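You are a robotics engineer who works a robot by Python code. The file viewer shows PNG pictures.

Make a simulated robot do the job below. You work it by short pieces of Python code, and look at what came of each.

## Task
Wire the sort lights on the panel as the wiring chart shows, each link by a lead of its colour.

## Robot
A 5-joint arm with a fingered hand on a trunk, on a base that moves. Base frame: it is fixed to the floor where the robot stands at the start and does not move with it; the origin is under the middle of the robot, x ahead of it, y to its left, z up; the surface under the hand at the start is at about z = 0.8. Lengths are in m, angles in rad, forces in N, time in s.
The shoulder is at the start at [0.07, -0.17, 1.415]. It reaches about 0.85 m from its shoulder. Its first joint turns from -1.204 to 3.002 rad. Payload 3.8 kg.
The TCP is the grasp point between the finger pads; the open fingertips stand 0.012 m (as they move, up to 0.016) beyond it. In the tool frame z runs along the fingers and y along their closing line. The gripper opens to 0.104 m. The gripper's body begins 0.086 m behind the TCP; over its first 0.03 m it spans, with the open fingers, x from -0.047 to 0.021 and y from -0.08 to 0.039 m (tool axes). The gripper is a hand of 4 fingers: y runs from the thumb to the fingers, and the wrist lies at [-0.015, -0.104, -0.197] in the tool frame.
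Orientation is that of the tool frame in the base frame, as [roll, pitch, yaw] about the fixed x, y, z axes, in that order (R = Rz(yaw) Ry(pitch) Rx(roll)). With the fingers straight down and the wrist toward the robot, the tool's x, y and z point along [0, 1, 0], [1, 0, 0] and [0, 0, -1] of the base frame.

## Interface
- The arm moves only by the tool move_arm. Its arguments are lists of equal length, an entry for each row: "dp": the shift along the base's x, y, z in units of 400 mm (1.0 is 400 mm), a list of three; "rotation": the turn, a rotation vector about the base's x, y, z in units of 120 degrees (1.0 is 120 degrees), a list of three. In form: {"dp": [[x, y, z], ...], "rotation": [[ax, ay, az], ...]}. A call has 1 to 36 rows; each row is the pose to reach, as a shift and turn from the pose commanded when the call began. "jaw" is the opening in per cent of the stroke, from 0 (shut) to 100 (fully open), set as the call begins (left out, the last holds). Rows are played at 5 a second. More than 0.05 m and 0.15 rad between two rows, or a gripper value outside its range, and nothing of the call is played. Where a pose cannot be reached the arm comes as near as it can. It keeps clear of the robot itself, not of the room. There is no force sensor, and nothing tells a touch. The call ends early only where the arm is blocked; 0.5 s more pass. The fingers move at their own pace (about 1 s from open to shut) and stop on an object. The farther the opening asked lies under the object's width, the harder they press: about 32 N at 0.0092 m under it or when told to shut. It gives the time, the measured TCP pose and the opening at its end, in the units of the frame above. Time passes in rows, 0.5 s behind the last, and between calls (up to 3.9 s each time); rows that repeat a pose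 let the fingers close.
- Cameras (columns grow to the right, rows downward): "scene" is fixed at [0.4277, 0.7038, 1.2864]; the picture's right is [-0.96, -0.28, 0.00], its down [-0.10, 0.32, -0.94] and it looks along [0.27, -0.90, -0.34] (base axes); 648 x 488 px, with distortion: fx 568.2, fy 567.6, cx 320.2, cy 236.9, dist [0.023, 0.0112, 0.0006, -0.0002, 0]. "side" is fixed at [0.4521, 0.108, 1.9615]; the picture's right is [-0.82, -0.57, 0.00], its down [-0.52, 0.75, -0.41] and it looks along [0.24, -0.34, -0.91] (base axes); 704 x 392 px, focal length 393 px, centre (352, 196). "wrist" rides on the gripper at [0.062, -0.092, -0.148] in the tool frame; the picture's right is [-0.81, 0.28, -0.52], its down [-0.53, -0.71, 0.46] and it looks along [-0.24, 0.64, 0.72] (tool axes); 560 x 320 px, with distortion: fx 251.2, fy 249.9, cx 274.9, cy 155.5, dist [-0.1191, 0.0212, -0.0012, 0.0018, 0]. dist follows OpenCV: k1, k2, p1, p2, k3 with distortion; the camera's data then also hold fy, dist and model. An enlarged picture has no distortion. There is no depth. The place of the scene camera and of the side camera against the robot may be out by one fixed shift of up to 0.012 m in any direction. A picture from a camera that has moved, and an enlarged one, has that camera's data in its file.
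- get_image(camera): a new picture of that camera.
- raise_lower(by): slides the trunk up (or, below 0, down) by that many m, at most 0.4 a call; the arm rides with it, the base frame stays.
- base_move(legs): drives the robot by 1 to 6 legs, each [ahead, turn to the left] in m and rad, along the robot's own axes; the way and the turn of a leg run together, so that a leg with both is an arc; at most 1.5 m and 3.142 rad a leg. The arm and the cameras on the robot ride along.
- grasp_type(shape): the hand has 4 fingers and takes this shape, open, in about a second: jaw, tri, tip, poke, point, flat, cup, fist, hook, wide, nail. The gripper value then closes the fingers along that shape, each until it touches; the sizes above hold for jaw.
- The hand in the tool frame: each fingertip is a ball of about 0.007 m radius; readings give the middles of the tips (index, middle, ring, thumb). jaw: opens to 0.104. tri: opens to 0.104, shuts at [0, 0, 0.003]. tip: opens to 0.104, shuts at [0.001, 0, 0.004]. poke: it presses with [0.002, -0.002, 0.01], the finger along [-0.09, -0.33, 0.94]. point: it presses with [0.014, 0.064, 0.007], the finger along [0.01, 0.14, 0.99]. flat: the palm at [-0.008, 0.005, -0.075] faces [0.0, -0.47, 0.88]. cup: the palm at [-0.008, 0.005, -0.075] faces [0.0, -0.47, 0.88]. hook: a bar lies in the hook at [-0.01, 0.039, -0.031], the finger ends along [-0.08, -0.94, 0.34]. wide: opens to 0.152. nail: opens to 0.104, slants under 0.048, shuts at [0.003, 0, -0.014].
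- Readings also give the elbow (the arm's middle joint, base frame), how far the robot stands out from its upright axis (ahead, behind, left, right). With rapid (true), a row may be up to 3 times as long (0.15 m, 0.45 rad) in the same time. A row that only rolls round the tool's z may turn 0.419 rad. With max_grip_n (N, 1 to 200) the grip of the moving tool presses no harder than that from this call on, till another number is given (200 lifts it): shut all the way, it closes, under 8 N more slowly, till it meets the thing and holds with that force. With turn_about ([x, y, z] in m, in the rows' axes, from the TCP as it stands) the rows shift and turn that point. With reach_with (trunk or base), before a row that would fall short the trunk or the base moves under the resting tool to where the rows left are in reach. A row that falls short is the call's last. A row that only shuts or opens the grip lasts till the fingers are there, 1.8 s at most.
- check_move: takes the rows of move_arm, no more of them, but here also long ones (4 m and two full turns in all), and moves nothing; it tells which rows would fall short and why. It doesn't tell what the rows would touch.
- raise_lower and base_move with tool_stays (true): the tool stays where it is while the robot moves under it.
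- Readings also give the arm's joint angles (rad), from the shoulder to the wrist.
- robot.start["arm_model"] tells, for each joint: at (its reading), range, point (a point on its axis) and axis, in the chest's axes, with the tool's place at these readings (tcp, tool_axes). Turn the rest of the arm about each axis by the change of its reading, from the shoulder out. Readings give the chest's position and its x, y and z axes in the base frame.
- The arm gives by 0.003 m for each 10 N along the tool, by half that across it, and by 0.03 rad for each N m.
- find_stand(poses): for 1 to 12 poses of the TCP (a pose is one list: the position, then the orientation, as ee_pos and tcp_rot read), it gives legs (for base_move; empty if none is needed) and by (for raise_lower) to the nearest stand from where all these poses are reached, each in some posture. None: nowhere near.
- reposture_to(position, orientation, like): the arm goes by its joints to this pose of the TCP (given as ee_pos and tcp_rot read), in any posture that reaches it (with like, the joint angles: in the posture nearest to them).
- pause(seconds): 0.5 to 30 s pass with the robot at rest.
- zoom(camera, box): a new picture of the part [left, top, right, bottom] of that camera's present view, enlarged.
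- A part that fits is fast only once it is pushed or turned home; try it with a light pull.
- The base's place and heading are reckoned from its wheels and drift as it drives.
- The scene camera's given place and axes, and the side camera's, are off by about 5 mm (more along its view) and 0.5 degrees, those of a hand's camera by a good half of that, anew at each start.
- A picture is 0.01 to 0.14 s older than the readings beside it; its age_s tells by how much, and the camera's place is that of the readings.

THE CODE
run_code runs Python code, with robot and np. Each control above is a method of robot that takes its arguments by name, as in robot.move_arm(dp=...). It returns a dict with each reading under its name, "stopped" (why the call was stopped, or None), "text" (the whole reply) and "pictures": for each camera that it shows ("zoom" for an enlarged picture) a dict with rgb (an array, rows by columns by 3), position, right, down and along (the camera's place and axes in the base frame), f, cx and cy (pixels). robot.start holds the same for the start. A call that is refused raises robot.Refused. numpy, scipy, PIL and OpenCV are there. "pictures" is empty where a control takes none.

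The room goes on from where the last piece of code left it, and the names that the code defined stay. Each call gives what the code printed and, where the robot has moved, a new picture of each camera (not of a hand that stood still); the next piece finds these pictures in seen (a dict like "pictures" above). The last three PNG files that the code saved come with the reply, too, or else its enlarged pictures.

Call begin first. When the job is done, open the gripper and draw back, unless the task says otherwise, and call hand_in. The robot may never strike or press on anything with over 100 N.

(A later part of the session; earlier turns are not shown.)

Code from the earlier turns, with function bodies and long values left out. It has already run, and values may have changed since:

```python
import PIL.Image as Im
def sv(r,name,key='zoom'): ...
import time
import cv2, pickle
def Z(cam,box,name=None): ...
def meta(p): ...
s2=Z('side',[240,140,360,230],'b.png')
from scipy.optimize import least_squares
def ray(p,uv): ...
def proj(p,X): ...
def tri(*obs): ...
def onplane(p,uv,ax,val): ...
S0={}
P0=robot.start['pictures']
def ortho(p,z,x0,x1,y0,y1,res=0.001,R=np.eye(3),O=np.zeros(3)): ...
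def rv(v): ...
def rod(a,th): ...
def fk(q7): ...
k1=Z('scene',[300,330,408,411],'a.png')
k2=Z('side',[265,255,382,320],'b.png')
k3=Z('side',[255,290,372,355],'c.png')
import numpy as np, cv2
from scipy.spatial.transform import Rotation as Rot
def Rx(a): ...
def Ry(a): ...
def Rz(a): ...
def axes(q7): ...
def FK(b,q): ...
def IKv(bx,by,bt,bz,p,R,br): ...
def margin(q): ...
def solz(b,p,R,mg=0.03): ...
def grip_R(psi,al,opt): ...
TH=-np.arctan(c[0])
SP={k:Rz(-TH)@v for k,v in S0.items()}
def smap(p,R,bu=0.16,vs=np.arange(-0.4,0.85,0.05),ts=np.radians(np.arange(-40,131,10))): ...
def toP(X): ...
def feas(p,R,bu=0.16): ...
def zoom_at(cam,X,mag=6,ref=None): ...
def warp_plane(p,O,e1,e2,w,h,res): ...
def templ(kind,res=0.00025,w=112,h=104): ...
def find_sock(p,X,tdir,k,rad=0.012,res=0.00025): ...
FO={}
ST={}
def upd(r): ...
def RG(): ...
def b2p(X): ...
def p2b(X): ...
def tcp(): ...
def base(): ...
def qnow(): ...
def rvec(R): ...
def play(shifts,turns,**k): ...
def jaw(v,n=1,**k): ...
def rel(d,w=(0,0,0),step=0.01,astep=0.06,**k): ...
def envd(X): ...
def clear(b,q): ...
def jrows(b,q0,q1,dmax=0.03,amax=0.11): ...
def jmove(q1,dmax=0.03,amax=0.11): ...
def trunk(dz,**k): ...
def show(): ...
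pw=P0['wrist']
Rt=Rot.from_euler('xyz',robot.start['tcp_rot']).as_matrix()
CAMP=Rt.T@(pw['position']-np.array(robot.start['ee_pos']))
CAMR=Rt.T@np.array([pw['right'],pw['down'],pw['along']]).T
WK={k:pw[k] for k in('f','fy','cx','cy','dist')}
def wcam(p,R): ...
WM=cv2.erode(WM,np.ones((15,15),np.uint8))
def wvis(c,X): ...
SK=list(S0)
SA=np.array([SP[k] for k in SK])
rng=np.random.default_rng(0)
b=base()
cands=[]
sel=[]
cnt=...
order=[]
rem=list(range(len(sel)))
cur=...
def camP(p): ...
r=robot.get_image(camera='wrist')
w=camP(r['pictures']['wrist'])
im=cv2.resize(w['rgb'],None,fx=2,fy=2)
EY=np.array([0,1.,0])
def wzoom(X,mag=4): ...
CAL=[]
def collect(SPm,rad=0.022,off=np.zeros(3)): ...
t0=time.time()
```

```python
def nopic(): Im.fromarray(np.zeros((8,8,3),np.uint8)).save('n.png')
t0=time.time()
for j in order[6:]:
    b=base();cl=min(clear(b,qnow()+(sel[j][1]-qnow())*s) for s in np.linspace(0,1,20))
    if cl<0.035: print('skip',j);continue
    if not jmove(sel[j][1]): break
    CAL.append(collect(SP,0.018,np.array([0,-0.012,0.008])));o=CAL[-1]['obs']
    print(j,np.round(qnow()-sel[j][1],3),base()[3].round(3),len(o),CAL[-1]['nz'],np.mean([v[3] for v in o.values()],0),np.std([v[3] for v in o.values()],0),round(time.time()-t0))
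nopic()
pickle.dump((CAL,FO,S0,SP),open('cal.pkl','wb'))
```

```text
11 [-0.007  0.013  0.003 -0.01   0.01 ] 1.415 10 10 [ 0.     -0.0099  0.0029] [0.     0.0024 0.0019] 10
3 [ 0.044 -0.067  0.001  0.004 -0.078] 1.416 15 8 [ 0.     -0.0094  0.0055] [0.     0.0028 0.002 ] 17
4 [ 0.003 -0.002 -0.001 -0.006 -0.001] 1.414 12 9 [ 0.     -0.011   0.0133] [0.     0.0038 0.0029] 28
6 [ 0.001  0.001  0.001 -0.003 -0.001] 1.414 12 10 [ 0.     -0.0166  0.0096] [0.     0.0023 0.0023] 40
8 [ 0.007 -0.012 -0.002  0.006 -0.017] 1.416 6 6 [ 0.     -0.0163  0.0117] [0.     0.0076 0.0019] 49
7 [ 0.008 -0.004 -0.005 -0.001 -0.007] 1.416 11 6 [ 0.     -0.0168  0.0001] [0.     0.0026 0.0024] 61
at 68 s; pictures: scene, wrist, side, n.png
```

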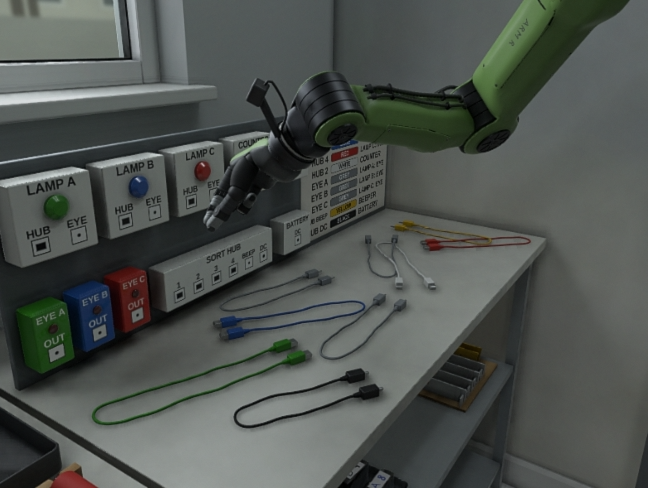

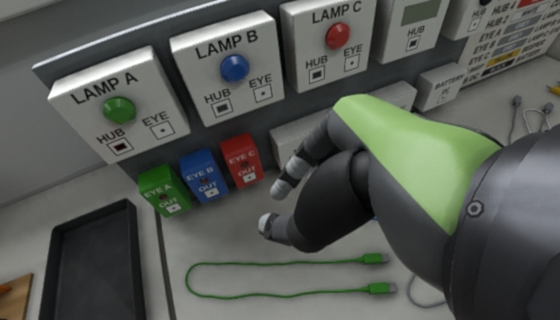

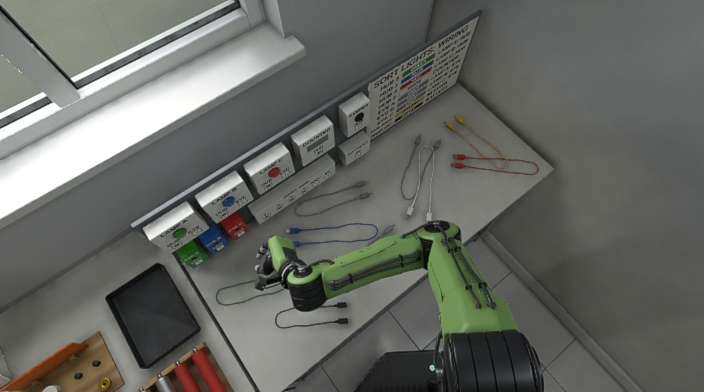

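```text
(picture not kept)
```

```python
def cam_apply(p,G,dloc=np.zeros(6),dw=np.zeros(6)):
    Rg=Rz(G[2]);M=Rg@np.array([p['right'],p['down'],p['along']]).T
    u_,_,vt=np.linalg.svd(M);M=u_@vt
    pos=Rg@p['position']+np.array([G[0],G[1],G[3]])
    pos=pos+M@dloc[:3]+dw[:3];M=rv(dw[3:])@M@rv(dloc[3:])
    o=dict(p);o.update(position=pos,right=M[:,0],down=M[:,1],along=M[:,2]);return o
UP=np.array([SP[k][2]>0.9 for k in SK]);NP_=len(CAL);UF=0.907
def unpack(x):
    S=np.stack([np.full(18,UF),x[:18],np.where(UP,x[18],x[19])],1)
    return dict(zip(SK,S)),np.r_[x[20:23],0],x[23:29],{'scene':x[29:35],'side':x[35:41]},x[41:].reshape(-1,6)
def resid(x,det=False):
    S,G,wx,fx,pn=unpack(x);r=[];r2=[]
    for i,c in enumerate(CAL):
        for k,(m,uv,s,_) in c['obs'].items():
            cm=cam_apply(m,G,wx,pn[i]);d=(S[k]-cm['position'])@cm['along']
            r.append((proj(cm,S[k])-uv)*d/m['f'])
    for (k,cam),(m,uv) in FO.items():
        cm=cam_apply(m,[0,0,-TH,0],fx[cam]);d=(S[k]-cm['position'])@cm['along']
        r2.append((proj(cm,S[k])-uv)*d/m['f'])
    if det: return np.array(r),np.array(r2)
    sg=np.array([0.0006]*3+[0.002]*3)
    return np.r_[np.ravel(r)/0.00012,np.ravel(r2)/0.00012,(pn/sg).ravel(),wx/np.array([0.004]*3+[0.007]*3),(x[:18].mean()-SA[:,1].mean())/1e-4,fx['scene']/0.03,fx['side']/0.03]
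x0=np.r_[SA[:,1],1.02,0.858,0,0.012,-TH,np.zeros(18+6*NP_)]
t0=time.time();o=least_squares(resid,x0,loss='soft_l1',x_scale=0.001,max_nfev=25);print(time.time()-t0)
S,G,wx,fx,pn=unpack(o.x);r,r2=resid(o.x,True)
print('rms mm',r.std()*1e3,r2.std()*1e3,np.abs(r).max()*1e3,np.abs(r2).max()*1e3);print(G,np.degrees(G[2]+TH));print(wx,fx);print(pn*1e3)
for k in SK: print(k,S[k])
```

```text
54.6276650428772
rms mm 0.03377927273911097 0.1452549183923149 0.15155518451802963 0.5799741517115599
[-0.0018  0.0011  0.3138  0.    ] 0.6794985008073814
[-0.0026 -0.0011 -0.0018  0.0047 -0.0013 -0.0023] {'scene': array([-0.0002, -0.0024,  0.0057,  0.0013,  0.004 , -0.009 ]), 'side': array([-0.0027, -0.004 , -0.0047, -0.001 , -0.0011, -0.0019])}
[[ 0.2733 -0.13    0.3506  2.9977  1.6892  0.5777]
 [-0.5422  0.0406  0.7638 -0.5283  0.661   1.193 ]
 [ 0.1306 -0.4167 -0.3434 -1.0451 -0.5444  1.2544]
 [-0.0114 -0.2977  0.5847  0.6981 -0.3007  1.8803]
 [ 0.8216 -0.7696 -0.2257  0.7242 -0.992   0.4587]
 [-0.3255 -0.4809  0.1388  0.6579 -0.7509  1.0546]
 [ 0.0624  0.0721  0.5386  0.2003 -0.6405  0.0888]
 [-1.1244 -0.3118 -0.8575  0.3331  0.7512  1.7943]
 [-0.003   1.2917 -0.1548  0.6099  1.3031  0.7509]
 [-0.2684  0.4538 -0.0483  1.2744 -0.039   2.3441]
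 [ 0.5003 -0.9995 -0.8656 -0.3873  0.2756  0.5282]
 [-0.069  -0.0926 -0.1975  1.582  -0.8501  1.6318]]
LA_hub [0.907  0.4065 1.0161]
LA_eye [0.907  0.3501 1.0161]
LB_hub [0.907  0.2706 1.0161]
LB_eye [0.907  0.2142 1.0161]
LC_hub [0.907  0.1348 1.0161]
LC_eye [0.907  0.0784 1.0161]
CNT [ 0.907  -0.0343  1.0161]
BEEPER [ 0.907  -0.1752  1.0161]
EA [0.907  0.4083 0.8552]
EB [0.907  0.3379 0.8552]
EC [0.907  0.2675 0.8552]
H1 [0.907  0.1771 0.8552]
H2 [0.907  0.1308 0.8552]
H3 [0.907  0.0845 0.8552]
H4 [0.907  0.0382 0.8552]
HBEEP [ 0.907  -0.008   0.8552]
HDC [ 0.907  -0.0544  0.8552]
BAT [ 0.907  -0.1752  0.8552]
at 68 s; pictures: none, as the robot has not moved
```

```python
def nrm(m,uv): return np.array([(uv[0]-m['cx'])/m['f'],(uv[1]-m['cy'])/m['f']])
def orth(p):
    M=np.array([p['right'],p['down'],p['along']]).T;u_,_,vt=np.linalg.svd(M);return u_@vt
WD=[(np.array([SK.index(k) for k in c['obs']]),np.array([nrm(m,uv) for m,uv,_,_ in c['obs'].values()]),np.array(list(c['obs'].values())[0][0]['position']),orth(list(c['obs'].values())[0][0])) for c in CAL]
FD={cam:(np.arange(18),np.array([nrm(*FO[k,cam]) for k in SK]),np.array(P0[cam]['position']),orth(P0[cam])) for cam in('scene','side')}
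print([max(np.abs(np.array(v[0]['position'])-w[2]).max() for v in c['obs'].values()) for c,w in zip(CAL,WD)])
def res1(D,S,G,dl,dw,fs=0):
    Rg=Rz(G[2]);M=Rg@D[3];pos=Rg@D[2]+np.array([G[0],G[1],0])+M@dl[:3]+dw[:3];M=rv(dw[3:])@M@rv(dl[3:])
    c=(S[D[0]]-pos)@M;return c[:,:2]*(1+fs)-D[1]*c[:,2:]
def resid(x,det=False):
    S,G,wx,fx,pn=unpack(x[:-3]);S=np.array(list(S.values()));fs=x[-3:]
    r=np.vstack([res1(D,S,G,wx,pn[i],fs[0]) for i,D in enumerate(WD)])
    r2=np.vstack([res1(FD[c],S,[0,0,-TH],fx[c],np.zeros(6),fs[1+i]) for i,c in enumerate(FD)])
    if det: return r,r2
    sg=np.array([0.0006]*3+[0.0012]*3)
    return np.r_[np.ravel(r)/0.00005,np.ravel(r2)/0.0001,(pn/sg).ravel(),wx/np.array([0.004]*3+[0.007]*3),(x[:18].mean()-SA[:,1].mean())/1e-4,fx['scene']/0.03,fx['side']/0.03,fs/0.003]
o2=least_squares(resid,np.r_[o.x,0,0,0],method='lm',x_scale=0.001)
S,G,wx,fx,pn=unpack(o2.x[:-3]);r,r2=resid(o2.x,True)
print('rms mm',r.std()*1e3,r2.std()*1e3,o2.x[-3:]);print(G,np.degrees(G[2]+TH));print(wx,fx);print(pn.std(0)*1e3,pn.mean(0)*1e3)
print(np.round(r2.T*1e3,2))
print(np.array([S[k][1] for k in SK]),o2.x[18:20])
print(np.sqrt(np.diag(np.linalg.inv(o2.jac.T@o2.jac)))[18:41]*1e3)
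```

```text
[np.float64(0.0), np.float64(0.0), np.float64(0.0), np.float64(0.0), np.float64(0.0), np.float64(0.0), np.float64(0.0), np.float64(0.0), np.float64(0.0), np.float64(0.0), np.float64(0.0), np.float64(0.0)]
rms mm 0.026559355794080888 0.05365256102856702 [0.0004 0.0003 0.0013]
[ 0.0001 -0.0008  0.316   0.    ] 0.8052476160251493
[-0.0022 -0.0011 -0.0012  0.0044 -0.0021 -0.0012] {'scene': array([-0.0013, -0.0026,  0.0114,  0.002 ,  0.0037, -0.0097]), 'side': array([-0.0035, -0.0052,  0.0001, -0.0015, -0.0017, -0.0021])}
[0.4499 0.3667 0.5319 0.874  1.0363 0.7499] [ 0.     -0.     -0.      0.0606  0.375   0.0194]
[[-0.1   0.   -0.01  0.06 -0.02  0.03  0.03 -0.02  0.05  0.01  0.    0.   -0.01  0.02 -0.02 -0.    0.01 -0.04 -0.08  0.04  0.01  0.05 -0.    0.02  0.   -0.06
   0.08  0.    0.02 -0.18 -0.01 -0.01 -0.05  0.07  0.03  0.06]
 [ 0.06  0.02  0.01  0.03 -0.04 -0.03 -0.07 -0.01 -0.07 -0.04 -0.04  0.07  0.07 -0.04 -0.03  0.05 -0.02  0.07  0.05  0.01 -0.01 -0.02 -0.02  0.03 -0.05  0.03
   0.03  0.04  0.02 -0.25  0.02  0.    0.04  0.04  0.01  0.03]]
[ 0.4047  0.3486  0.2697  0.2137  0.1347  0.0788 -0.0332 -0.1731  0.4066  0.3366  0.2666  0.1769  0.1308  0.0848  0.0388 -0.0072 -0.0532 -0.1732] [1.0168 0.8568]
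[0.688  0.9001 0.9179 0.4012 0.4944 0.3824 0.2139 0.8368 0.4169 0.3854 0.4282 0.62   0.7998 1.9705 0.3208 0.3866 0.3514 0.6924 0.51   2.3125 0.3371 0.4583
 0.172 ]
at 68 s; pictures: none, as the robot has not moved
```

```python
SP={k:S[k].copy() for k in SK};SA=np.array([SP[k] for k in SK]);GT=G.copy();WX=wx.copy();FX={k:v.copy() for k,v in fx.items()};FS=dict(zip(('wrist','scene','side'),o2.x[-3:]))
vis=r'''
def calib(p,cam,dw=np.zeros(6)):
    o=cam_apply(p,GT,WX,dw) if cam=='wrist' else cam_apply(p,[0,0,-TH,0],FX[cam])
    o['f']=p['f']*(1+FS[cam]);o['cam']=cam
    if 'fy' in p: o['fy']=p['fy']*(1+FS[cam])
    return o
def wcam(p,R):
    M=R@CAMR;pos=p+R@CAMP+M@WX[:3];M=M@rv(WX[3:]);return dict(WK,position=pos,right=M[:,0],down=M[:,1],along=M[:,2])
FC={c:calib(meta(P0[c]),c) for c in('scene','side')}
SZ={'scene':(648,488),'side':(704,392),'wrist':(560,320)}
def look(cam,X,mag=6):
    c=wcam(*tcp()) if cam=='wrist' else FC[cam];w,h=SZ[cam];u,v=proj(c,X);bw,bh=w/mag,h/mag
    l=np.clip(u-bw/2,0,w-bw);t=np.clip(v-bh/2,0,h-bh)
    return calib(Z(cam,[l,t,l+bw,t+bh]),cam)
def full(cam): return calib(robot.get_image(camera=cam)['pictures'][cam],cam)
DIM={'usb':dict(L=0.026,w=0.016,h=0.014,rr=0.0015,pl=0.012,pw=0.012,ph=0.008),'jack':dict(L=0.026,w=0.015,h=0.015,rr=0.0015,pl=0.012,pw=0.0035,ph=0.0035),'dc':dict(L=0.026,w=0.015,h=0.015,rr=0.0015,pl=0.010,pw=0.0055,ph=0.0055)}
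_g=np.array([[a,b,c] for a in(0,.5,1) for b in(0,.5,1) for c in(0,.5,1) if max(a,b,c)==1]);_g/=np.linalg.norm(_g,axis=1)[:,None]
_ang=np.linspace(0,2*np.pi,24,endpoint=False)
def ring(x,r): return np.stack([np.full(24,x),r*np.cos(_ang),r*np.sin(_ang)],1)
def parts(kind,D=None):
    D=D or DIM[kind];r=D['rr'];hs=np.array([D['L'],D['w'],D['h']])/2-r
    body=np.vstack([np.array([-D['L']/2,0,0])+(hs+r*_g)*np.array([a,b,c]) for a in(-1,1) for b in(-1,1) for c in(-1,1)])
    if kind=='usb':
        ch=D.get('ch',0.0015);cl=D.get('cl',0.002)
        pin=np.array([[x,b*(D['pw']/2-e),c*(D['ph']/2-e)] for x,e in((0,0),(D['pl']-cl,0),(D['pl'],ch)) for b in(-1,1) for c in(-1,1)])
    else:
        R_=D['pw']/2;pin=np.vstack([ring(0,R_),ring(D['pl']-0.9*R_,R_),ring(D['pl'],0.45*R_)])
    boot=np.vstack([ring(-D['L'],0.0042),ring(-D['L']-0.011,0.0028)])
    return [body,pin,boot]
def outline(c,p,R,kind,D=None,step=0.0007,use=(0,1)):
    """silhouette samples: (part, i, j, s) and pixel, normal"""
    Ps=parts(kind,D);uv=[proj(c,p+P@R.T) for P in Ps];H=[cv2.convexHull(u.astype(np.float32),returnPoints=False)[:,0] for u in uv]
    pxm=c['f']/((p-c['position'])@c['along']);out=[];front=(c['position']-p)@R[:,0]>0
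    for a in use:
        h=H[a];u=uv[a];cen=u[h].mean(0);acc=0
        for i,j in zip(h,np.roll(h,-1)):
            e=u[j]-u[i];l=np.linalg.norm(e)
            if l<1e-6: continue
            n=np.array([e[1],-e[0]])/l
            if n@(u[i]-cen)<0: n=-n
            while acc<l:
                s=acc/l;acc+=step*pxm;x=u[i]+s*e
                if a==1 and (Ps[1][i,0]+Ps[1][j,0])<1e-6: continue
                if any(cv2.pointPolygonTest(uv[b][H[b]].astype(np.float32),(float(x[0]),float(x[1])),True)>-0.0003*pxm for b in range(3) if b!=a and not(a==1 and b==0 and front)): continue
                out.append((a,i,j,s,*x,*n))
            acc-=l
    return np.array(out),pxm
def opts3(O,kind,D=None):
    Ps=parts(kind,D);off=np.r_[0,np.cumsum([len(P) for P in Ps])];A=np.vstack(Ps);a=O[:,0].astype(int)
    return A[off[a]+O[:,1].astype(int)]*(1-O[:,3:4])+A[off[a]+O[:,2].astype(int)]*O[:,3:4]
def feat(c):
    if '_f' not in c:
        c['_f']=cv2.GaussianBlur(np.sqrt(np.asarray(c['rgb']).astype(np.float32)+4)*16,(0,0),0.8)
    return c['_f']
def edges(c,O,pxm,rad):
    n=max(3,int(rad*pxm));t=np.arange(-n-1,n+2,1.0);F=feat(c)
    X=(O[:,4:5]+O[:,6:7]*t).astype(np.float32);Y=(O[:,5:6]+O[:,7:8]*t).astype(np.float32)
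    V=sum(cv2.remap(F,X-k*O[:,7:8].astype(np.float32),Y+k*O[:,6:7].astype(np.float32),cv2.INTER_LINEAR,borderMode=cv2.BORDER_REPLICATE) for k in(-2,-1,0,1,2))/5
    g=np.linalg.norm(V[:,2:]-V[:,:-2],axis=2);tt=t[1:-1]
    pk=np.zeros_like(g);pk[:,1:-1]=g[:,1:-1]*((g[:,1:-1]>=g[:,2:])&(g[:,1:-1]>=g[:,:-2]))
    sc=np.minimum(pk,30)*np.exp(-0.5*(tt/(0.7*n))**2);i=np.clip(sc.argmax(1),1,len(tt)-2);k=np.arange(len(O))
    a,b,d=g[k,i-1],g[k,i],g[k,i+1];off=tt[i]+np.clip(0.5*(a-d)/(a-2*b+d-1e-9),-.5,.5)
    h,w=F.shape[:2];ok=(pk[k,i]>4)&(O[:,4]>2)&(O[:,4]<w-3)&(O[:,5]>2)&(O[:,5]<h-3)
    if c.get('mask') is not None: ok&=c['mask'][np.clip(O[:,5],0,h-1).astype(int),np.clip(O[:,4],0,w-1).astype(int)]>0
    return off,ok*np.minimum(b/15,1)
def fitplug(cs,p,R,kind,mode='table',dims=(),rads=(0.003,0.002,0.0012,0.0008,0.0006),prior=None):
    """mode table: x,y,yaw; tablez: with z; free: 6 dof"""
    D=dict(DIM[kind]);idx={'table':[0,1,5],'tablez':[0,1,2,5],'free':[0,1,2,3,4,5],'pos':[0,1,2]}[mode];p=np.array(p,float);p00,R00_=p.copy(),R.copy()
    for rad in rads:
        data=[]
        for c in cs:
            O,pxm=outline(c,p,R,kind,D);off,w=edges(c,O,pxm,rad);data.append((c,O,pxm,off,w))
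        def get(x):
            d=np.zeros(6);d[idx]=x[:len(idx)];D2=dict(D)
            for i,k in enumerate(dims): D2[k]=D[k]+x[len(idx)+i]
            return p+d[:3],rv(d[3:]/0.015)@R,D2
        def f(x,pr=True):
            p2,R2,D2=get(x);r=[w*(((proj(c,p2+opts3(O,kind,D2)@R2.T)-O[:,4:6])*O[:,6:8]).sum(1)-off)/pxm/(rad/4) for c,O,pxm,off,w in data]
            if pr and prior is not None: r.append(prior(p2,R2))
            return np.concatenate(r+[x/0.01])
        o=least_squares(f,np.zeros(len(idx)+len(dims)),loss='cauchy',x_scale=0.001,diff_step=None,max_nfev=15)
        p,R,D=get(o.x)
    q=[]
    for c in cs:
        O,pxm=outline(c,p,R,kind,D);off,w=edges(c,O,pxm,0.001);q.append(round(float(np.mean((np.abs(off/pxm)<0.0003)&(w>0))),2))
    return p,R,D,q
def over(c,p,R,kind,D=None,size=340,span=0.06,marks=(),gain=None):
    pxm=c['f']/((p-c['position'])@c['along']);s=size/(span*pxm);cen=proj(c,p-0.008*R[:,0])
    A=np.array([[s,0,size/2-s*cen[0]],[0,s,size/2-s*cen[1]]]);im=cv2.warpAffine(np.asarray(c['rgb']).astype(np.uint8),A,(size,size),flags=cv2.INTER_CUBIC)
    im=(255*np.clip(im/max(60,np.percentile(im,99.5)),0,1)**0.75).astype(np.uint8)
    O,_=outline(c,p,R,kind,D,step=0.001)
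    for x in O[:,4:6]@A[:,:2].T+A[:,2]: cv2.circle(im,(int(x[0]*16),int(x[1]*16)),14,(255,0,255),-1,cv2.LINE_AA,4)
    for X in marks:
        x=A[:,:2]@proj(c,X)+A[:,2];cv2.drawMarker(im,(int(round(x[0])),int(round(x[1]))),(0,255,255),cv2.MARKER_CROSS,9,1)
    return im
def save(ims,name='a.png',per=4):
    ims=list(ims)
    while len(ims)>per and len(ims)%per: ims.append(np.zeros_like(ims[0]))
    Im.fromarray(np.vstack([np.hstack(ims[i:i+per]) for i in range(0,len(ims),per)])).save(name)
'''
exec(vis)
K1,K2,K3=calib(k1,'scene'),calib(k2,'side'),calib(k3,'side')
t1=tri((K1,(413,258)),(K3,(571,88)));t2=tri((K1,(245,296)),(K3,(473,96)));print(t1,t2)
d=t1[0]-t2[0];psi=np.arctan2(d[1],d[0]);R=Rz(psi);p=t1[0]-0.01*R[:,0]
p,R,D,q=fitplug([K1,K3],p,R,'dc','tablez',dims=('L','w','h','pl','pw'),rads=(0.003,0.002,0.002,0.0012,0.0008,0.0006));print(p,np.degrees(np.arctan2(R[1,0],R[0,0])),D,q)
ims=[over(c,p,R,'dc',D) for c in(K1,K3)]
t1=tri((K1,(500,353)),(K3,(579,184)));p=t1[0]-0.01*R[:,0]
p,R,D,q=fitplug([K1,K3],p,R,'dc','tablez',dims=('L','w','h','pl','pw'),rads=(0.003,0.002,0.002,0.0012,0.0008,0.0006));print(p,np.degrees(np.arctan2(R[1,0],R[0,0])),D,q)
ims+=[over(c,p,R,'dc',D) for c in(K1,K3)]
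for a,b_ in(((354,47),(256,73)),((373,132),(275,158))):
    t1=onplane(K2,a,2,0.80);t2=onplane(K2,b_,2,0.80);d=t1-t2;R=Rz(np.arctan2(d[1],d[0]));p=t1-0.012*R[:,0]
    cs=[look('scene',p),K2,look('wrist',p)]
    p,R,D,q=fitplug(cs[:2],p,R,'usb','tablez',dims=('L','w','h','pl','pw','ph'),rads=(0.003,0.002,0.002,0.0012,0.0008,0.0006));print(p,np.degrees(np.arctan2(R[1,0],R[0,0])),D,q)
    ims+=[over(c,p,R,'usb',D) for c in cs]
save(ims)
```

```text
(array([0.5538, 0.1314, 0.8066]), np.float64(3.627512098083404e-05)) (array([0.5793, 0.1706, 0.8073]), np.float64(0.00011853205507642195))
[0.5594 0.1396 0.8063] -122.78527765876215 {'L': np.float64(0.026395363185210595), 'w': np.float64(0.014613646504939308), 'h': np.float64(0.01509768597082587), 'rr': 0.0015, 'pl': np.float64(0.009634868178016825), 'pw': np.float64(0.005992296475492548), 'ph': 0.0055} [0.82, 0.85]
[0.5225 0.1632 0.8062] -122.84242370855617 {'L': np.float64(0.026447993256444306), 'w': np.float64(0.014436115151605413), 'h': np.float64(0.015170828263693651), 'rr': 0.0015, 'pl': np.float64(0.01027250446042102), 'pw': np.float64(0.0016042344527730783), 'ph': 0.0055} [0.87, 0.75]
[0.7058 0.131  0.7989] -112.74584835744886 {'L': np.float64(0.026651334834351247), 'w': np.float64(0.016684734678421218), 'h': np.float64(0.006787808720716546), 'rr': 0.0015, 'pl': np.float64(0.013612560429681429), 'pw': np.float64(0.012367304743595282), 'ph': np.float64(0.006503834582121733)} [0.56, 0.82]
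[0.6646 0.1478 0.8011] -111.5187185946913 {'L': np.float64(0.026639209083660593), 'w': np.float64(0.01531693609654952), 'h': np.float64(0.011972643380096844), 'rr': 0.0015, 'pl': np.float64(0.013475518559933324), 'pw': np.float64(0.009048024043603472), 'ph': np.float64(0.006035110000250464)} [0.31, 0.83]
at 68 s; pictures: a.png
```

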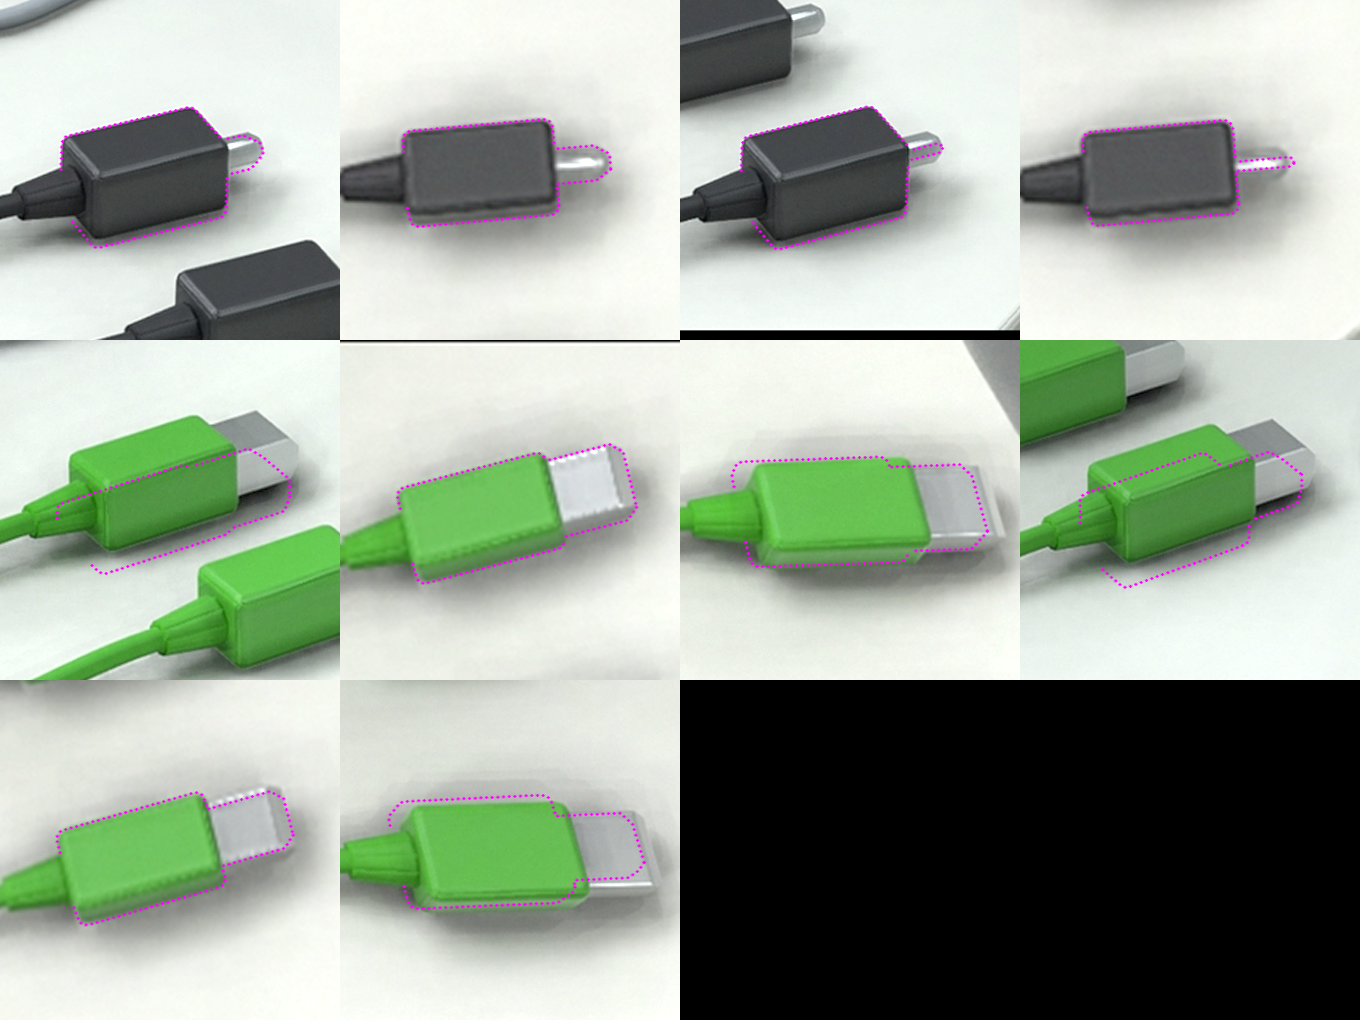

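```python
ZT=0.80
DIM['dc'].update(w=0.014,h=0.014);DIM['jack'].update(w=0.014,h=0.014,pl=0.012);DIM['usb'].update(pl=0.013,w=0.015,cl=0.003,ch=0.002)
def yawd(R): return np.degrees(np.arctan2(R[1,0],R[0,0]))
def fmt(D): return {k:round(float(v)*1e3,1) for k,v in D.items()}
ims=[]
for a,b_ in(((354,47),(256,73)),((373,132),(275,158))):
    t1=onplane(K2,a,2,0.807);t2=onplane(K2,b_,2,0.807);d=t1-t2;R=Rz(np.arctan2(d[1],d[0]));p=t1-0.013*R[:,0]
    cs=[look('scene',p),K2,look('wrist',p)]
    p,R,D,q=fitplug(cs,p,R,'usb','tablez',dims=('L','w','h','pl','pw','ph'),rads=(0.0015,0.0012,0.0008,0.0006,0.0006));print(p,yawd(R),fmt(D),q)
    ims+=[over(c,p,R,'usb',D) for c in cs]
G1=calib(s2,'side')
for a,b_ in(((648,184),(584,200)),((667,233),(604,250))):
    t1=onplane(G1,a,2,0.807);t2=onplane(G1,b_,2,0.807);d=t1-t2;R=Rz(np.arctan2(d[1],d[0]));p=t1-0.012*R[:,0]
    cs=[look('scene',p),G1,look('side',p)]
    p,R,D,q=fitplug(cs[:2],p,R,'jack','tablez',dims=('L','w','h','pl'),rads=(0.0015,0.0012,0.0008,0.0006,0.0006));print(p,yawd(R),fmt(D),q)
    ims+=[over(c,p,R,'jack',D) for c in cs]
save(ims,per=3)
```

```text
[0.7033 0.1316 0.8072] -112.53069935922699 {'L': 26.4, 'w': 14.3, 'h': 13.6, 'rr': 1.5, 'pl': 13.3, 'pw': 12.1, 'ph': 7.7, 'cl': 3.0, 'ch': 2.0} [0.91, 0.5, 0.72]
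[0.6628 0.1484 0.8072] -112.61994385422817 {'L': 26.3, 'w': 14.3, 'h': 13.7, 'rr': 1.5, 'pl': 13.3, 'pw': 11.7, 'ph': 8.0, 'cl': 3.0, 'ch': 2.0} [0.9, 0.44, 0.86]
[ 0.8347 -0.142   0.8068] -108.01385131185826 {'L': 24.9, 'w': 15.3, 'h': 13.4, 'rr': 1.5, 'pl': 14.2, 'pw': 3.5, 'ph': 3.5} [0.85, 0.6]
[ 0.793  -0.1284  0.8067] -108.06845334252067 {'L': 26.2, 'w': 15.1, 'h': 13.5, 'rr': 1.5, 'pl': 14.1, 'pw': 3.5, 'ph': 3.5} [0.95, 0.56]
at 68 s; pictures: a.png
```

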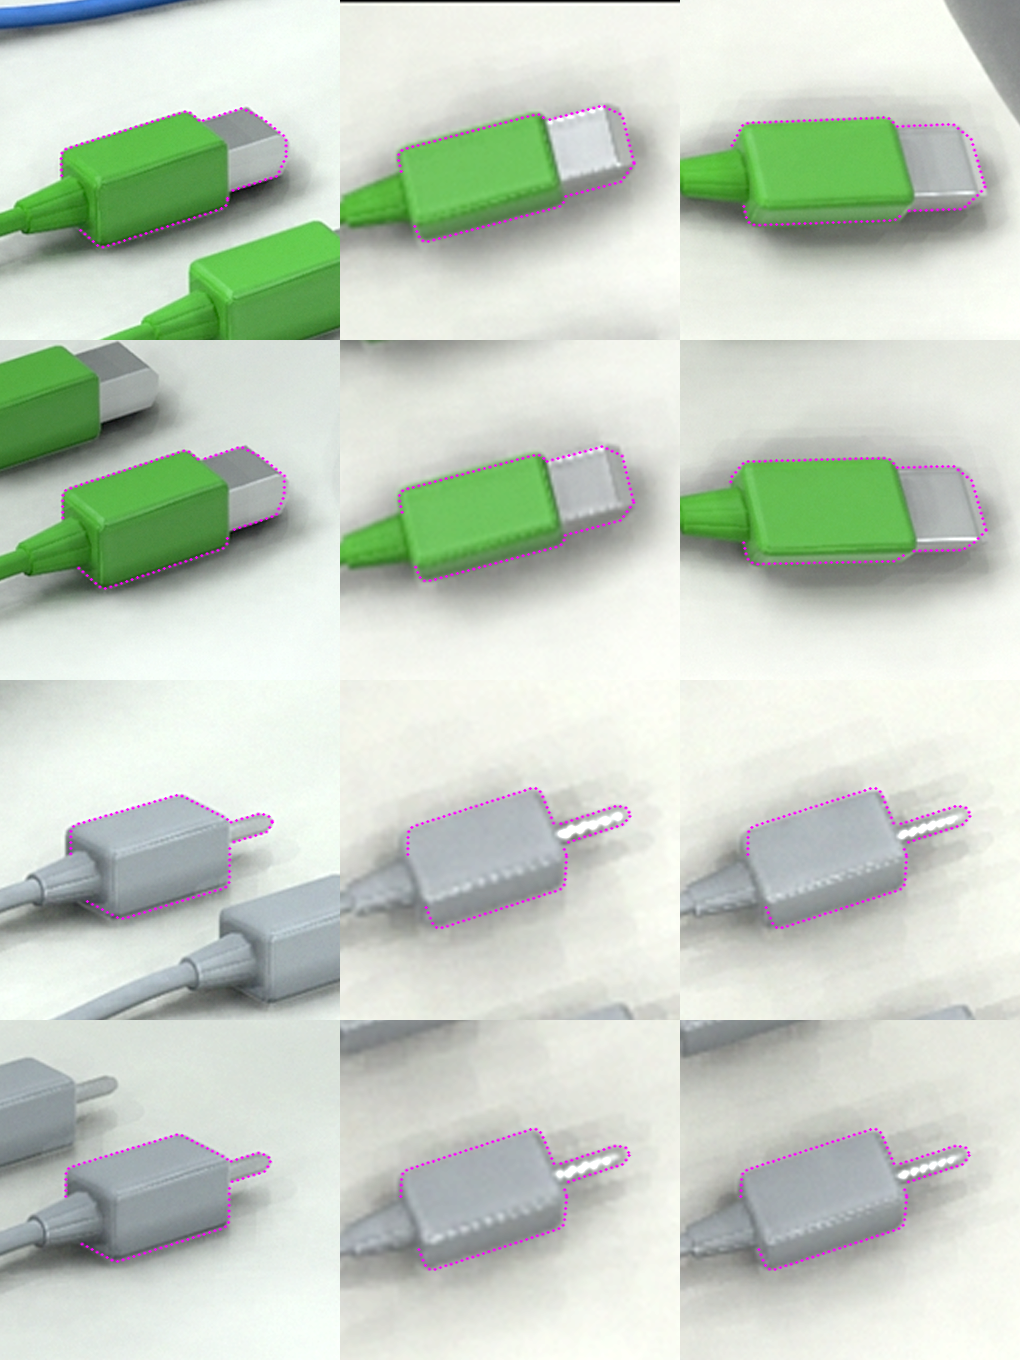

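```python
DIM['usb'].update(L=0.0262,w=0.0143,h=0.0138,pl=0.0132,cl=0.003,ch=0.0015);DIM['jack'].update(L=0.0262,w=0.0143,h=0.0138,pl=0.014);DIM['dc'].update(L=0.0262,w=0.0143,h=0.0138)
mot2=r'''
def pathclear(b0,q0,z1,q1,n=16):
    return min(clear(np.r_[b0[:3],b0[3]+(z1-b0[3])*s],q0+(q1-q0)*s) for s in np.linspace(0,1,n))
def cmove(z1,q1,dzmax=0.05):
    """to trunk height z1 and joints q1, in steps that err upward"""
    b=base();q0=qnow();z0=b[3];n=max(1,int(np.ceil(abs(z1-z0)/dzmax)))
    for i in range(1,n+1):
        z=z0+(z1-z0)*i/n;q=q0+(np.array(q1)-q0)*i/n;dz=z-base()[3]
        if dz>0 and not trunk(dz): return False
        if not jmove(q): return False
        dz=z-base()[3]
        if dz<0 and not trunk(dz): return False
    return True
def perr(p,R):
    p1,R1=tcp();return np.round((p1-p)*1e3,1),np.round(np.degrees(rvec(R1@R.T)),2)
'''
exec(mot2)
p=np.array([0.80,0.10,0.92]);R=grip_R(0,np.radians(45),-1);b=base();s=solz(b[:3],p,R);print(b,s)
z,q=s[0][:2];print(pathclear(b,qnow(),z,q))
for d in np.eye(3)*0.02: print(d,[round(x[0]-z,4) for x in solz(b[:3],p+d,R)])
for sN in np.linspace(0,1,6): print(FK(np.r_[b[:3],b[3]+(z-b[3])*sN],qnow()+(q-qnow())*sN)[0])
```

```text
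[0.1222 0.1369 0.959  1.4157] [(1.4378476427164644, array([-0.5221,  0.9576,  1.3089,  0.1189,  0.0042]), 0, array([ 0.4872, -0.1213,  1.2536]), np.float64(2.5151893172367217))]
0.08658540081421463
[0.02 0.   0.  ] [-0.0238]
[0.   0.02 0.  ] [-0.0156]
[0.   0.   0.02] [0.02]
[0.7323 0.2621 1.0493]
[0.7471 0.2519 1.0066]
[0.7608 0.2252 0.9685]
[0.775  0.1871 0.9394]
[0.789  0.1436 0.9226]
[0.8  0.1  0.92]
at 68 s; pictures: none, as the robot has not moved
```

```python
cmove(z,q);show();print(perr(p,R))
for d in ([0.02,0,0],[0.02,0,0],[-0.04,0,0],[0,0,-0.02],[0,0,-0.02],[0,0,0.04],[0,0.002,0],[0,-0.002,0]):
    r=rel(d,step=0.005);p=p+d;print(d,perr(p,R),base()[3].round(4),r['stopped'],ST['trunk travel left (down, up)'])
    if r['stopped']: break
print(r['text'])
```

```text
tcp [0.7988 0.102  0.917 ] base [0.1228 0.1382 1.4348] hd 54.9 q [-0.524  0.958  1.316  0.108  0.005] w 0.0149
(array([-1.2,  2. , -3. ]), array([-0.23, -0.09, -0.26]))
[0.02, 0, 0] (array([-17.4,  -1. ,  -0.8]), array([-0.02, -0.09, -0.12])) 1.4348 None [-0.89, 0.05]
[0.02, 0, 0] (array([-32.6,  -0.5,   1.2]), array([ 0.06, -0.26, -0.2 ])) 1.4348 None [-0.89, 0.05]
[-0.04, 0, 0] (array([ 3.9, -0.2, -0.2]), array([ 0.06, -0.15, -0.2 ])) 1.4348 None [-0.89, 0.05]
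[0, 0, -0.02] (array([ 2. , -0.9, 16.5]), array([ 0.06, -0.26, -0.2 ])) 1.4348 None [-0.89, 0.05]
[0, 0, -0.02] (array([ 1.7,  0.6, 31. ]), array([ 0.42, -0.5 , -0.64])) 1.4348 None [-0.89, 0.05]
[0, 0, 0.04] (array([ 2.3, -0.5, -3.7]), array([ 0.22, -0.21, -0.44])) 1.4348 None [-0.89, 0.05]
[0, 0.002, 0] (array([ 0.5,  0.8, -3.8]), array([ 0.22, -0.32, -0.44])) 1.4348 None [-0.89, 0.05]
[0, -0.002, 0] (array([ 2.7, -0. , -3.6]), array([ 0.22, -0.32, -0.44])) 1.4348 None [-0.89, 0.05]
time_s: 80.3
ee_pos: [0.7942, -0.1536, 0.9164]
tcp_rot: [3.136, 0.791, 2.814]
grip_width: 0.0149
shape: tip
fingertips: [[0.0013, 0.0139, 0.0036], [-0.0094, -0.0039, -0.0469], [-0.0251, -0.0073, -0.0549], [0.0005, -0.0156, 0.003]]
joint angles: [-0.51, 0.948, 0.0, 1.292, 0.0, 0.126, -0.003]
elbow: [0.423, -0.2641, 1.2484]
joints allow a turn about the tool's z of: [0.0, 0.0]
trunk travel left (down, up): [-0.89, 0.05]
robot x, y, heading: [0.1579, 0.0981, 0.638]
stands out: [0.393, 0.272, 0.309, 0.602]
chest position: [0.1598, 0.0941, 1.4348]
chest axes: [[0.8003, 0.5996, 0.0], [-0.5996, 0.8003, 0.0003], [0.0002, -0.0003, 1.0]]
at 80 s; pictures: scene, wrist, side
```

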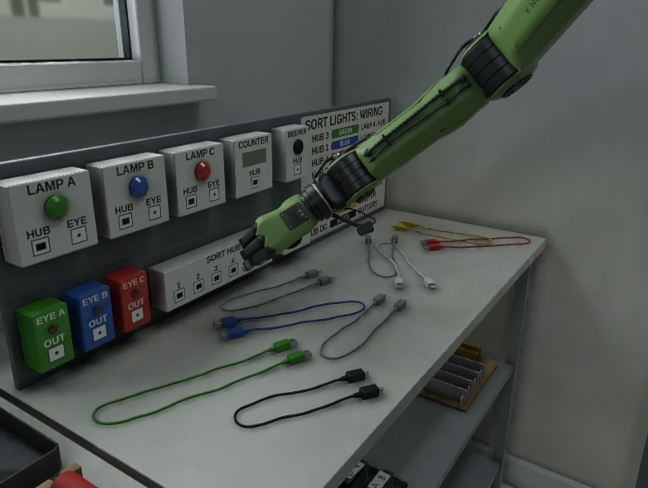

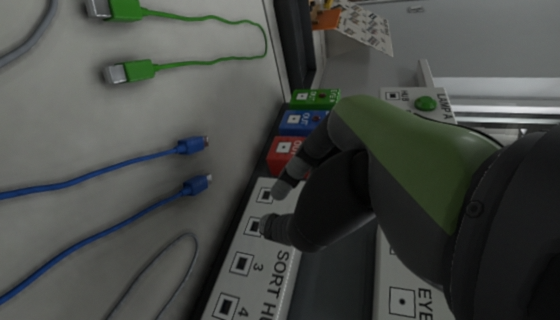

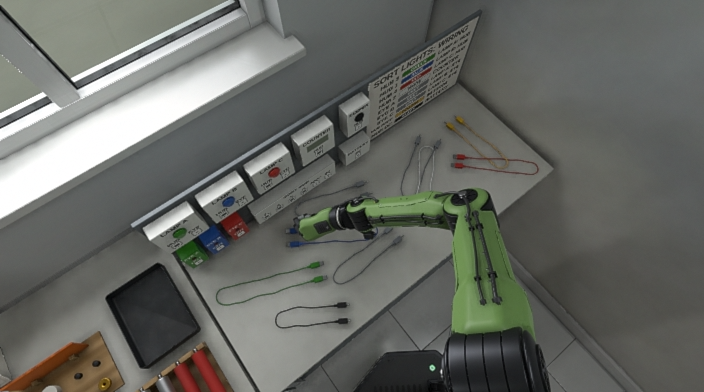

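```python
p,R=tcp()
d=np.array([0.02,0,0]);s=np.arange(1,5)[:,None]/4
print(robot.check_move(dp=((s*d)@RG()/0.4).tolist(),rotation=[[0,0,0]]*4)['text'])
r=rel(d,step=0.005);print(r['text']);print(perr(p,R),{k:v for k,v in r.items() if k not in ST or k=='stopped'}.keys())
r=rel(d,step=0.005,reach_with='trunk');print(r['text']);print(perr(p,R))
```

```text
would fall short: row 2, 3, 4 (row 2: the arm can't take that pose from this posture; short by 0.007 m and 0.0 rad; no clear posture reaches the last pose from here; with reach_with the robot looks for a place from which the rows are in reach)
fingertips at the last pose, as now bent (base frame): [[0.819, -0.147, 0.913], [0.786, -0.155, 0.955], [0.79, -0.16, 0.972], [0.81, -0.175, 0.914]]
time_s: 80.8
ee_pos: [0.7961, -0.1551, 0.9166]
tcp_rot: [3.126, 0.798, 2.809]
grip_width: 0.0149
shape: tip
fingertips: [[0.0013, 0.0139, 0.0036], [-0.0094, -0.0039, -0.0469], [-0.0251, -0.0073, -0.0549], [0.0005, -0.0156, 0.003]]
joint angles: [-0.503, 0.948, 0.0, 1.279, 0.0, 0.14, -0.005]
elbow: [0.4251, -0.2655, 1.2489]
out of reach, approached as far as the arm can: row 2 (row 2: the arm can't take that pose from this posture; short by 0.007 m and 0.0 rad)
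joints allow a turn about the tool's z of: [0.0, 0.0]
trunk travel left (down, up): [-0.89, 0.05]
robot x, y, heading: [0.1579, 0.0981, 0.638]
stands out: [0.394, 0.272, 0.309, 0.605]
chest position: [0.1598, 0.0941, 1.4348]
chest axes: [[0.8003, 0.5996, 0.0], [-0.5996, 0.8003, 0.0003], [0.0002, -0.0003, 1.0]]
(array([ 2.3, -0.8,  0.2]), array([ 0.4 , -0.41,  0.12])) dict_keys(['stopped', 'pictures'])
time_s: 81.9
ee_pos: [0.7982, -0.1578, 0.9175]
tcp_rot: [3.129, 0.8, 2.807]
grip_width: 0.0149
shape: tip
fingertips: [[0.0013, 0.0139, 0.0036], [-0.0094, -0.0039, -0.0469], [-0.0251, -0.0073, -0.0549], [0.0005, -0.0156, 0.003]]
joint angles: [-0.496, 0.948, 0.0, 1.267, 0.0, 0.145, -0.007]
elbow: [0.4288, -0.2612, 1.2479]
out of reach, approached as far as the arm can: row 2 (row 2: the arm can't take that pose from this posture; short by 0.006 m and 0.0 rad)
joints allow a turn about the tool's z of: [0.0, 0.0]
moved under the tool (ahead, left, up): [0.0, 0.0, 0.0]
trunk travel left (down, up): [-0.89, 0.05]
robot x, y, heading: [0.1579, 0.0981, 0.638]
stands out: [0.395, 0.272, 0.309, 0.608]
chest position: [0.1598, 0.0941, 1.4348]
chest axes: [[0.8003, 0.5996, 0.0], [-0.5996, 0.8003, 0.0003], [0.0002, -0.0003, 1.0]]
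(array([ 5.1, -2.7,  1.1]), array([ 0.27, -0.52, -0.11]))
at 82 s; pictures: scene, wrist, side
```

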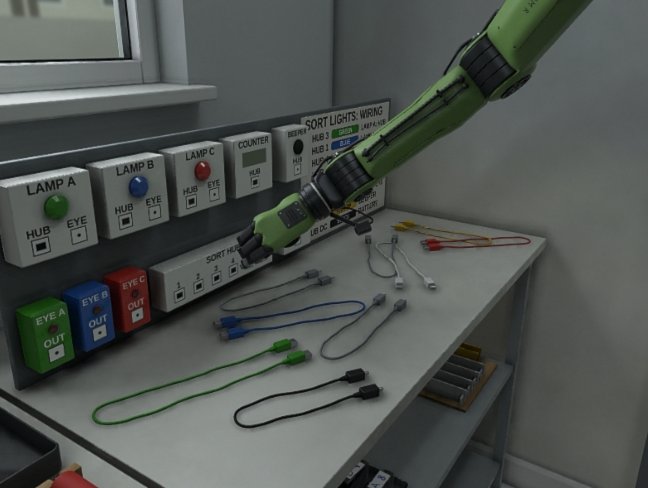

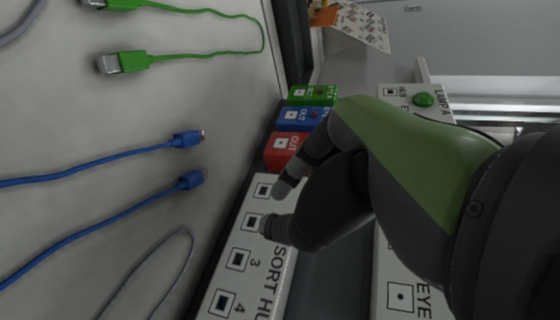

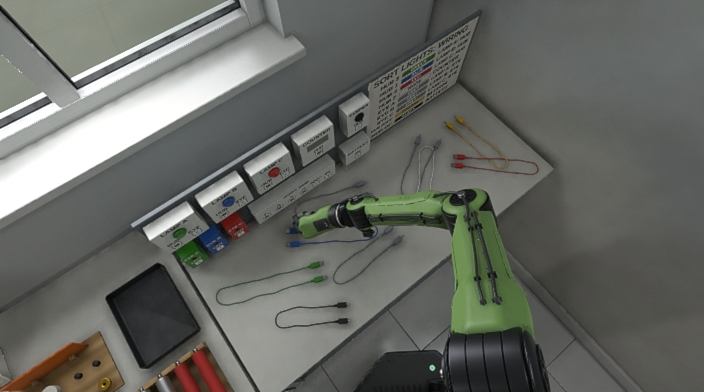

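```python
mot3=r'''
def short(r): return 'out of reach' in r['text'] or 'fall short' in r['text'] or 'fell short' in r['text']
def solve5(b,q,X,R,pt=np.zeros(3),Wr=None):
    """joints that put tool point pt at X, turned as near to R as they can (Wr weighs the turn, panel axes)"""
    Wr=np.eye(3) if Wr is None else Wr
    def f(x):
        p,Rr,_=FK(b,x);return np.r_[(p+Rr@pt-X)*300,Wr@rvec(Rr@R.T)]
    o=least_squares(f,q,method='lm');return o.x,rvec(FK(b,o.x)[1]@R.T)
def playq(qs,**k):
    b=base();p0,R0,_=FK(b,qnow());Ps=[FK(b,q)[:2] for q in qs]
    r=play([p-p0 for p,R in Ps],[rvec(R@R0.T) for p,R in Ps],**k)
    if r['stopped'] or short(r): print('!!',r['stopped'],[l for l in r['text'].split('\n') if 'reach' in l])
    return r
def nudge(d,w=(0,0,0),pt=np.zeros(3),step=0.005,Wr=None,hold=0,**k):
    """shift tool point pt by d exactly, turn by w as well as five joints allow"""
    b=base();q=qnow();p,R,_=FK(b,q);d=np.array(d,float);w=np.array(w,float);X=p+R@pt
    n=int(min(36-hold,max(1,np.ceil(np.linalg.norm(d)/step-1e-6),np.ceil(np.linalg.norm(w)/0.06))));qs=[]
    for i in range(1,n+1):
        q,e=solve5(b,q,X+d*i/n,rv(w*i/n)@R,pt,Wr);qs.append(q)
    if margin(q)<0.0: print('joint limit',q);return None
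    return playq(qs+[q]*hold,**k)
def jmove(q1,dmax=0.03,amax=0.11):
    q1=np.array(q1)
    for it in range(8):
        b=base();Ps=jrows(b,qnow(),q1,dmax,amax);p0,R0=Ps[0];last=len(Ps)<=15;Ps=Ps[1:15]
        r=play([p-p0 for p,R in Ps],[rvec(R@R0.T) for p,R in Ps])
        if r['stopped']: print('STOPPED',r['stopped']);return False
        if short(r): print('short',[l for l in r['text'].split('\n') if 'reach' in l],qnow())
        elif last: return True
    return False
USED=set()
def sightings(maxn=5,rad=0.004,mind=0.0):
    c=wcam(*tcp());ks=[k for k in SK if k not in USED and wvis(c,SP[k])[0] and (SP[k]-c['position'])[0]/np.linalg.norm(SP[k]-c['position'])>0.3]
    ks.sort(key=lambda k:np.linalg.norm(SP[k]-c['position']));obs=[];zs=[]
    for k in ks:
        z=None
        for zz in zs:
            uv=proj(zz,SP[k]+np.array([[0,a,b] for a in(-.014-rad,.014+rad) for b in(-.014-rad,.014+rad)]))
            if uv.min()>0 and uv[:,0].max()<559 and uv[:,1].max()<319: z=zz;break
        if z is None:
            if len(zs)>=maxn: continue
            z=look('wrist',SP[k],float(np.clip(np.linalg.norm(SP[k]-c['position'])*11,2,4)));zs.append(z)
        uv,s,Xn=find_sock(z,SP[k],EY,k,rad)
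        if s>0.8: obs.append((k,z,uv))
    return obs
def hand_from(obs,sp=0.002,sr=0.002):
    """true tool pose from socket sightings; prior: the reading"""
    z=obs[0][1];M0=np.array([z['right'],z['down'],z['along']]).T;c0=z['position'];X=np.array([SP[k] for k,_,_ in obs]);N=np.array([nrm(z_,uv) for _,z_,uv in obs])
    def f(x):
        c=(X-c0-x[:3])@(rv(x[3:])@M0);return np.r_[(c[:,:2]-N*c[:,2:]).ravel()/0.00006,x[:3]/sp,x[3:]/sr]
    o=least_squares(f,np.zeros(6),loss='soft_l1',x_scale=0.001);x=o.x
    R=rv(x[3:])@M0@rv(WX[3:]).T@CAMR.T;p=c0+x[:3]-R@CAMP-R@CAMR@WX[:3]
    return p,R,np.abs(o.fun[:-6]).max()*0.06
'''
exec(mot3)
u_,_,vt=np.linalg.svd(CAMR);CAMR=u_@vt
def H():
    o=sightings(2);p,R,e=hand_from(o);return p,R,len(o),e
pa,Ra,n,e=H();print(n,e,perr(pa,Ra))
for d in ([0,0.002,0],[0,0.001,0],[0,-0.001,0],[0,-0.0005,0],[0,0,0.001],[0,0,-0.001],[0.015,0,0],[-0.015,0,0],'t.002','t-.002'):
    pr=tcp()[0]
    if isinstance(d,str): trunk(float(d[1:]))
    else: nudge(d)
    pb,Rb,n,e=H();print(d,'true',np.round((pb-pa)*1e3,2),np.round(np.degrees(rvec(Rb@Ra.T)),2),'read',np.round((tcp()[0]-pr)*1e3,2),n,round(e,2),perr(pb,Rb));pa,Ra=pb,Rb
nopic()
```

```text
3 0.009278239323604052 (array([-2.2, -1. ,  0. ]), array([ 0.02,  0.07, -0.01]))
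[0, 0.002, 0] true [0.38 1.26 0.84] [ 0.06  0.02 -0.  ] read [ 1.02  1.7  -0.3 ] 3 0.0 (array([-1.6, -0.5, -1.1]), array([ 0.04,  0.11, -0.04]))
[0, 0.001, 0] true [-0.39  0.72  0.02] [-0.03 -0.02 -0.  ] read [0.38 0.44 0.7 ] 3 0.0 (array([-0.8, -0.8, -0.5]), array([ 0.07,  0.13, -0.04]))
[0, -0.001, 0] true [ 0.    0.1  -0.01] [ 0.01 -0.   -0.01] read [-0.03  0.1   0.  ] 3 0.0 (array([-0.8, -0.8, -0.4]), array([ 0.06,  0.13, -0.03]))
[0, -0.0005, 0] true [ 0.53 -1.26 -0.36] [ 0.   -0.01 -0.04] read [ 0.88 -0.76 -0.7 ] 3 0.01 (array([-0.5, -0.3, -0.8]), array([0.06, 0.14, 0.01]))
[0, 0, 0.001] true [0.15 0.59 1.43] [-0.    0.08  0.07] read [-0.88  0.76  2.5 ] 3 0.0 (array([-1.5, -0.1,  0.3]), array([0.15, 0.18, 0.08]))
[0, 0, -0.001] true [ 0.15 -0.49 -1.19] [-0.01 -0.15 -0.04] read [ 0.51  0.06 -1.3 ] 3 0.01 (array([-1.1,  0.4,  0.2]), array([ 0.03,  0.16, -0.  ]))
[0.015, 0, 0] true [14.74  0.13 -0.6 ] [ 0.54 -1.78 -1.29] read [14.7  -0.56 -0.3 ] 4 0.03 (array([-1.2, -0.3,  0.5]), array([ 0.12, -0.03, -0.08]))
[-0.015, 0, 0] true [-14.9    0.63   0.13] [-0.69  1.81  1.05] read [-15.21   0.5   -0.6 ] 3 0.01 (array([-1.5, -0.4, -0.3]), array([0.18, 0.02, 0.  ]))
t.002 true [-0.47 -0.51  1.78] [ 0.02 -0.1  -0.09] read [ 0.19 -0.25  2.2 ] 3 0.0 (array([-0.8, -0.1,  0.2]), array([ 0.08,  0.06, -0.05]))
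t-.002 true [ 0.27 -0.43 -1.56] [ 0.06 -0.11 -0.05] read [-0.57 -0.5  -1.7 ] 3 0.01 (array([-1.7, -0.2,  0. ]), array([-0.02,  0.23,  0.02]))
at 88 s; pictures: scene, wrist, side, n.png
```

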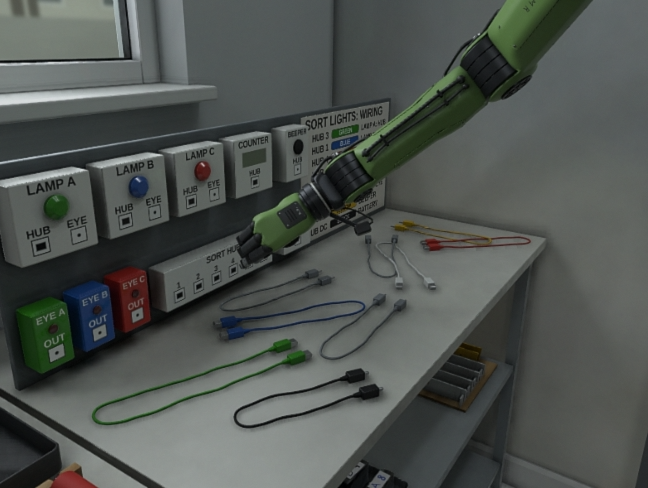

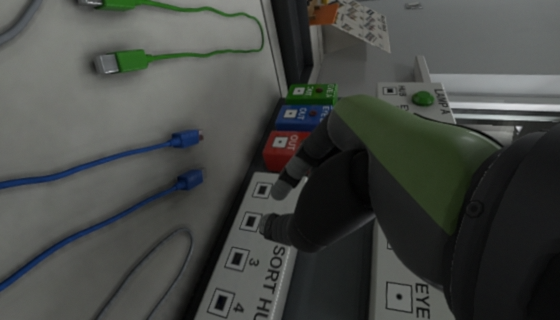

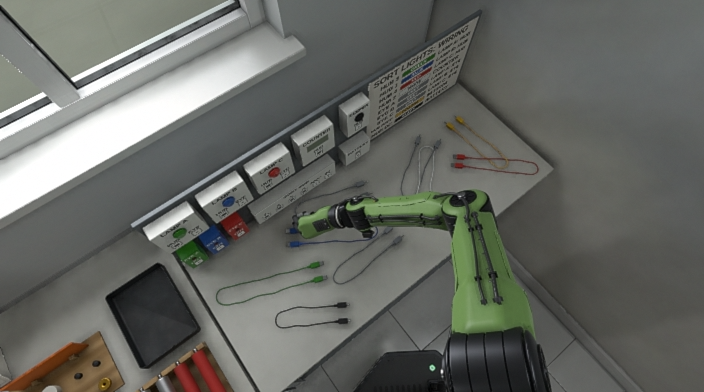

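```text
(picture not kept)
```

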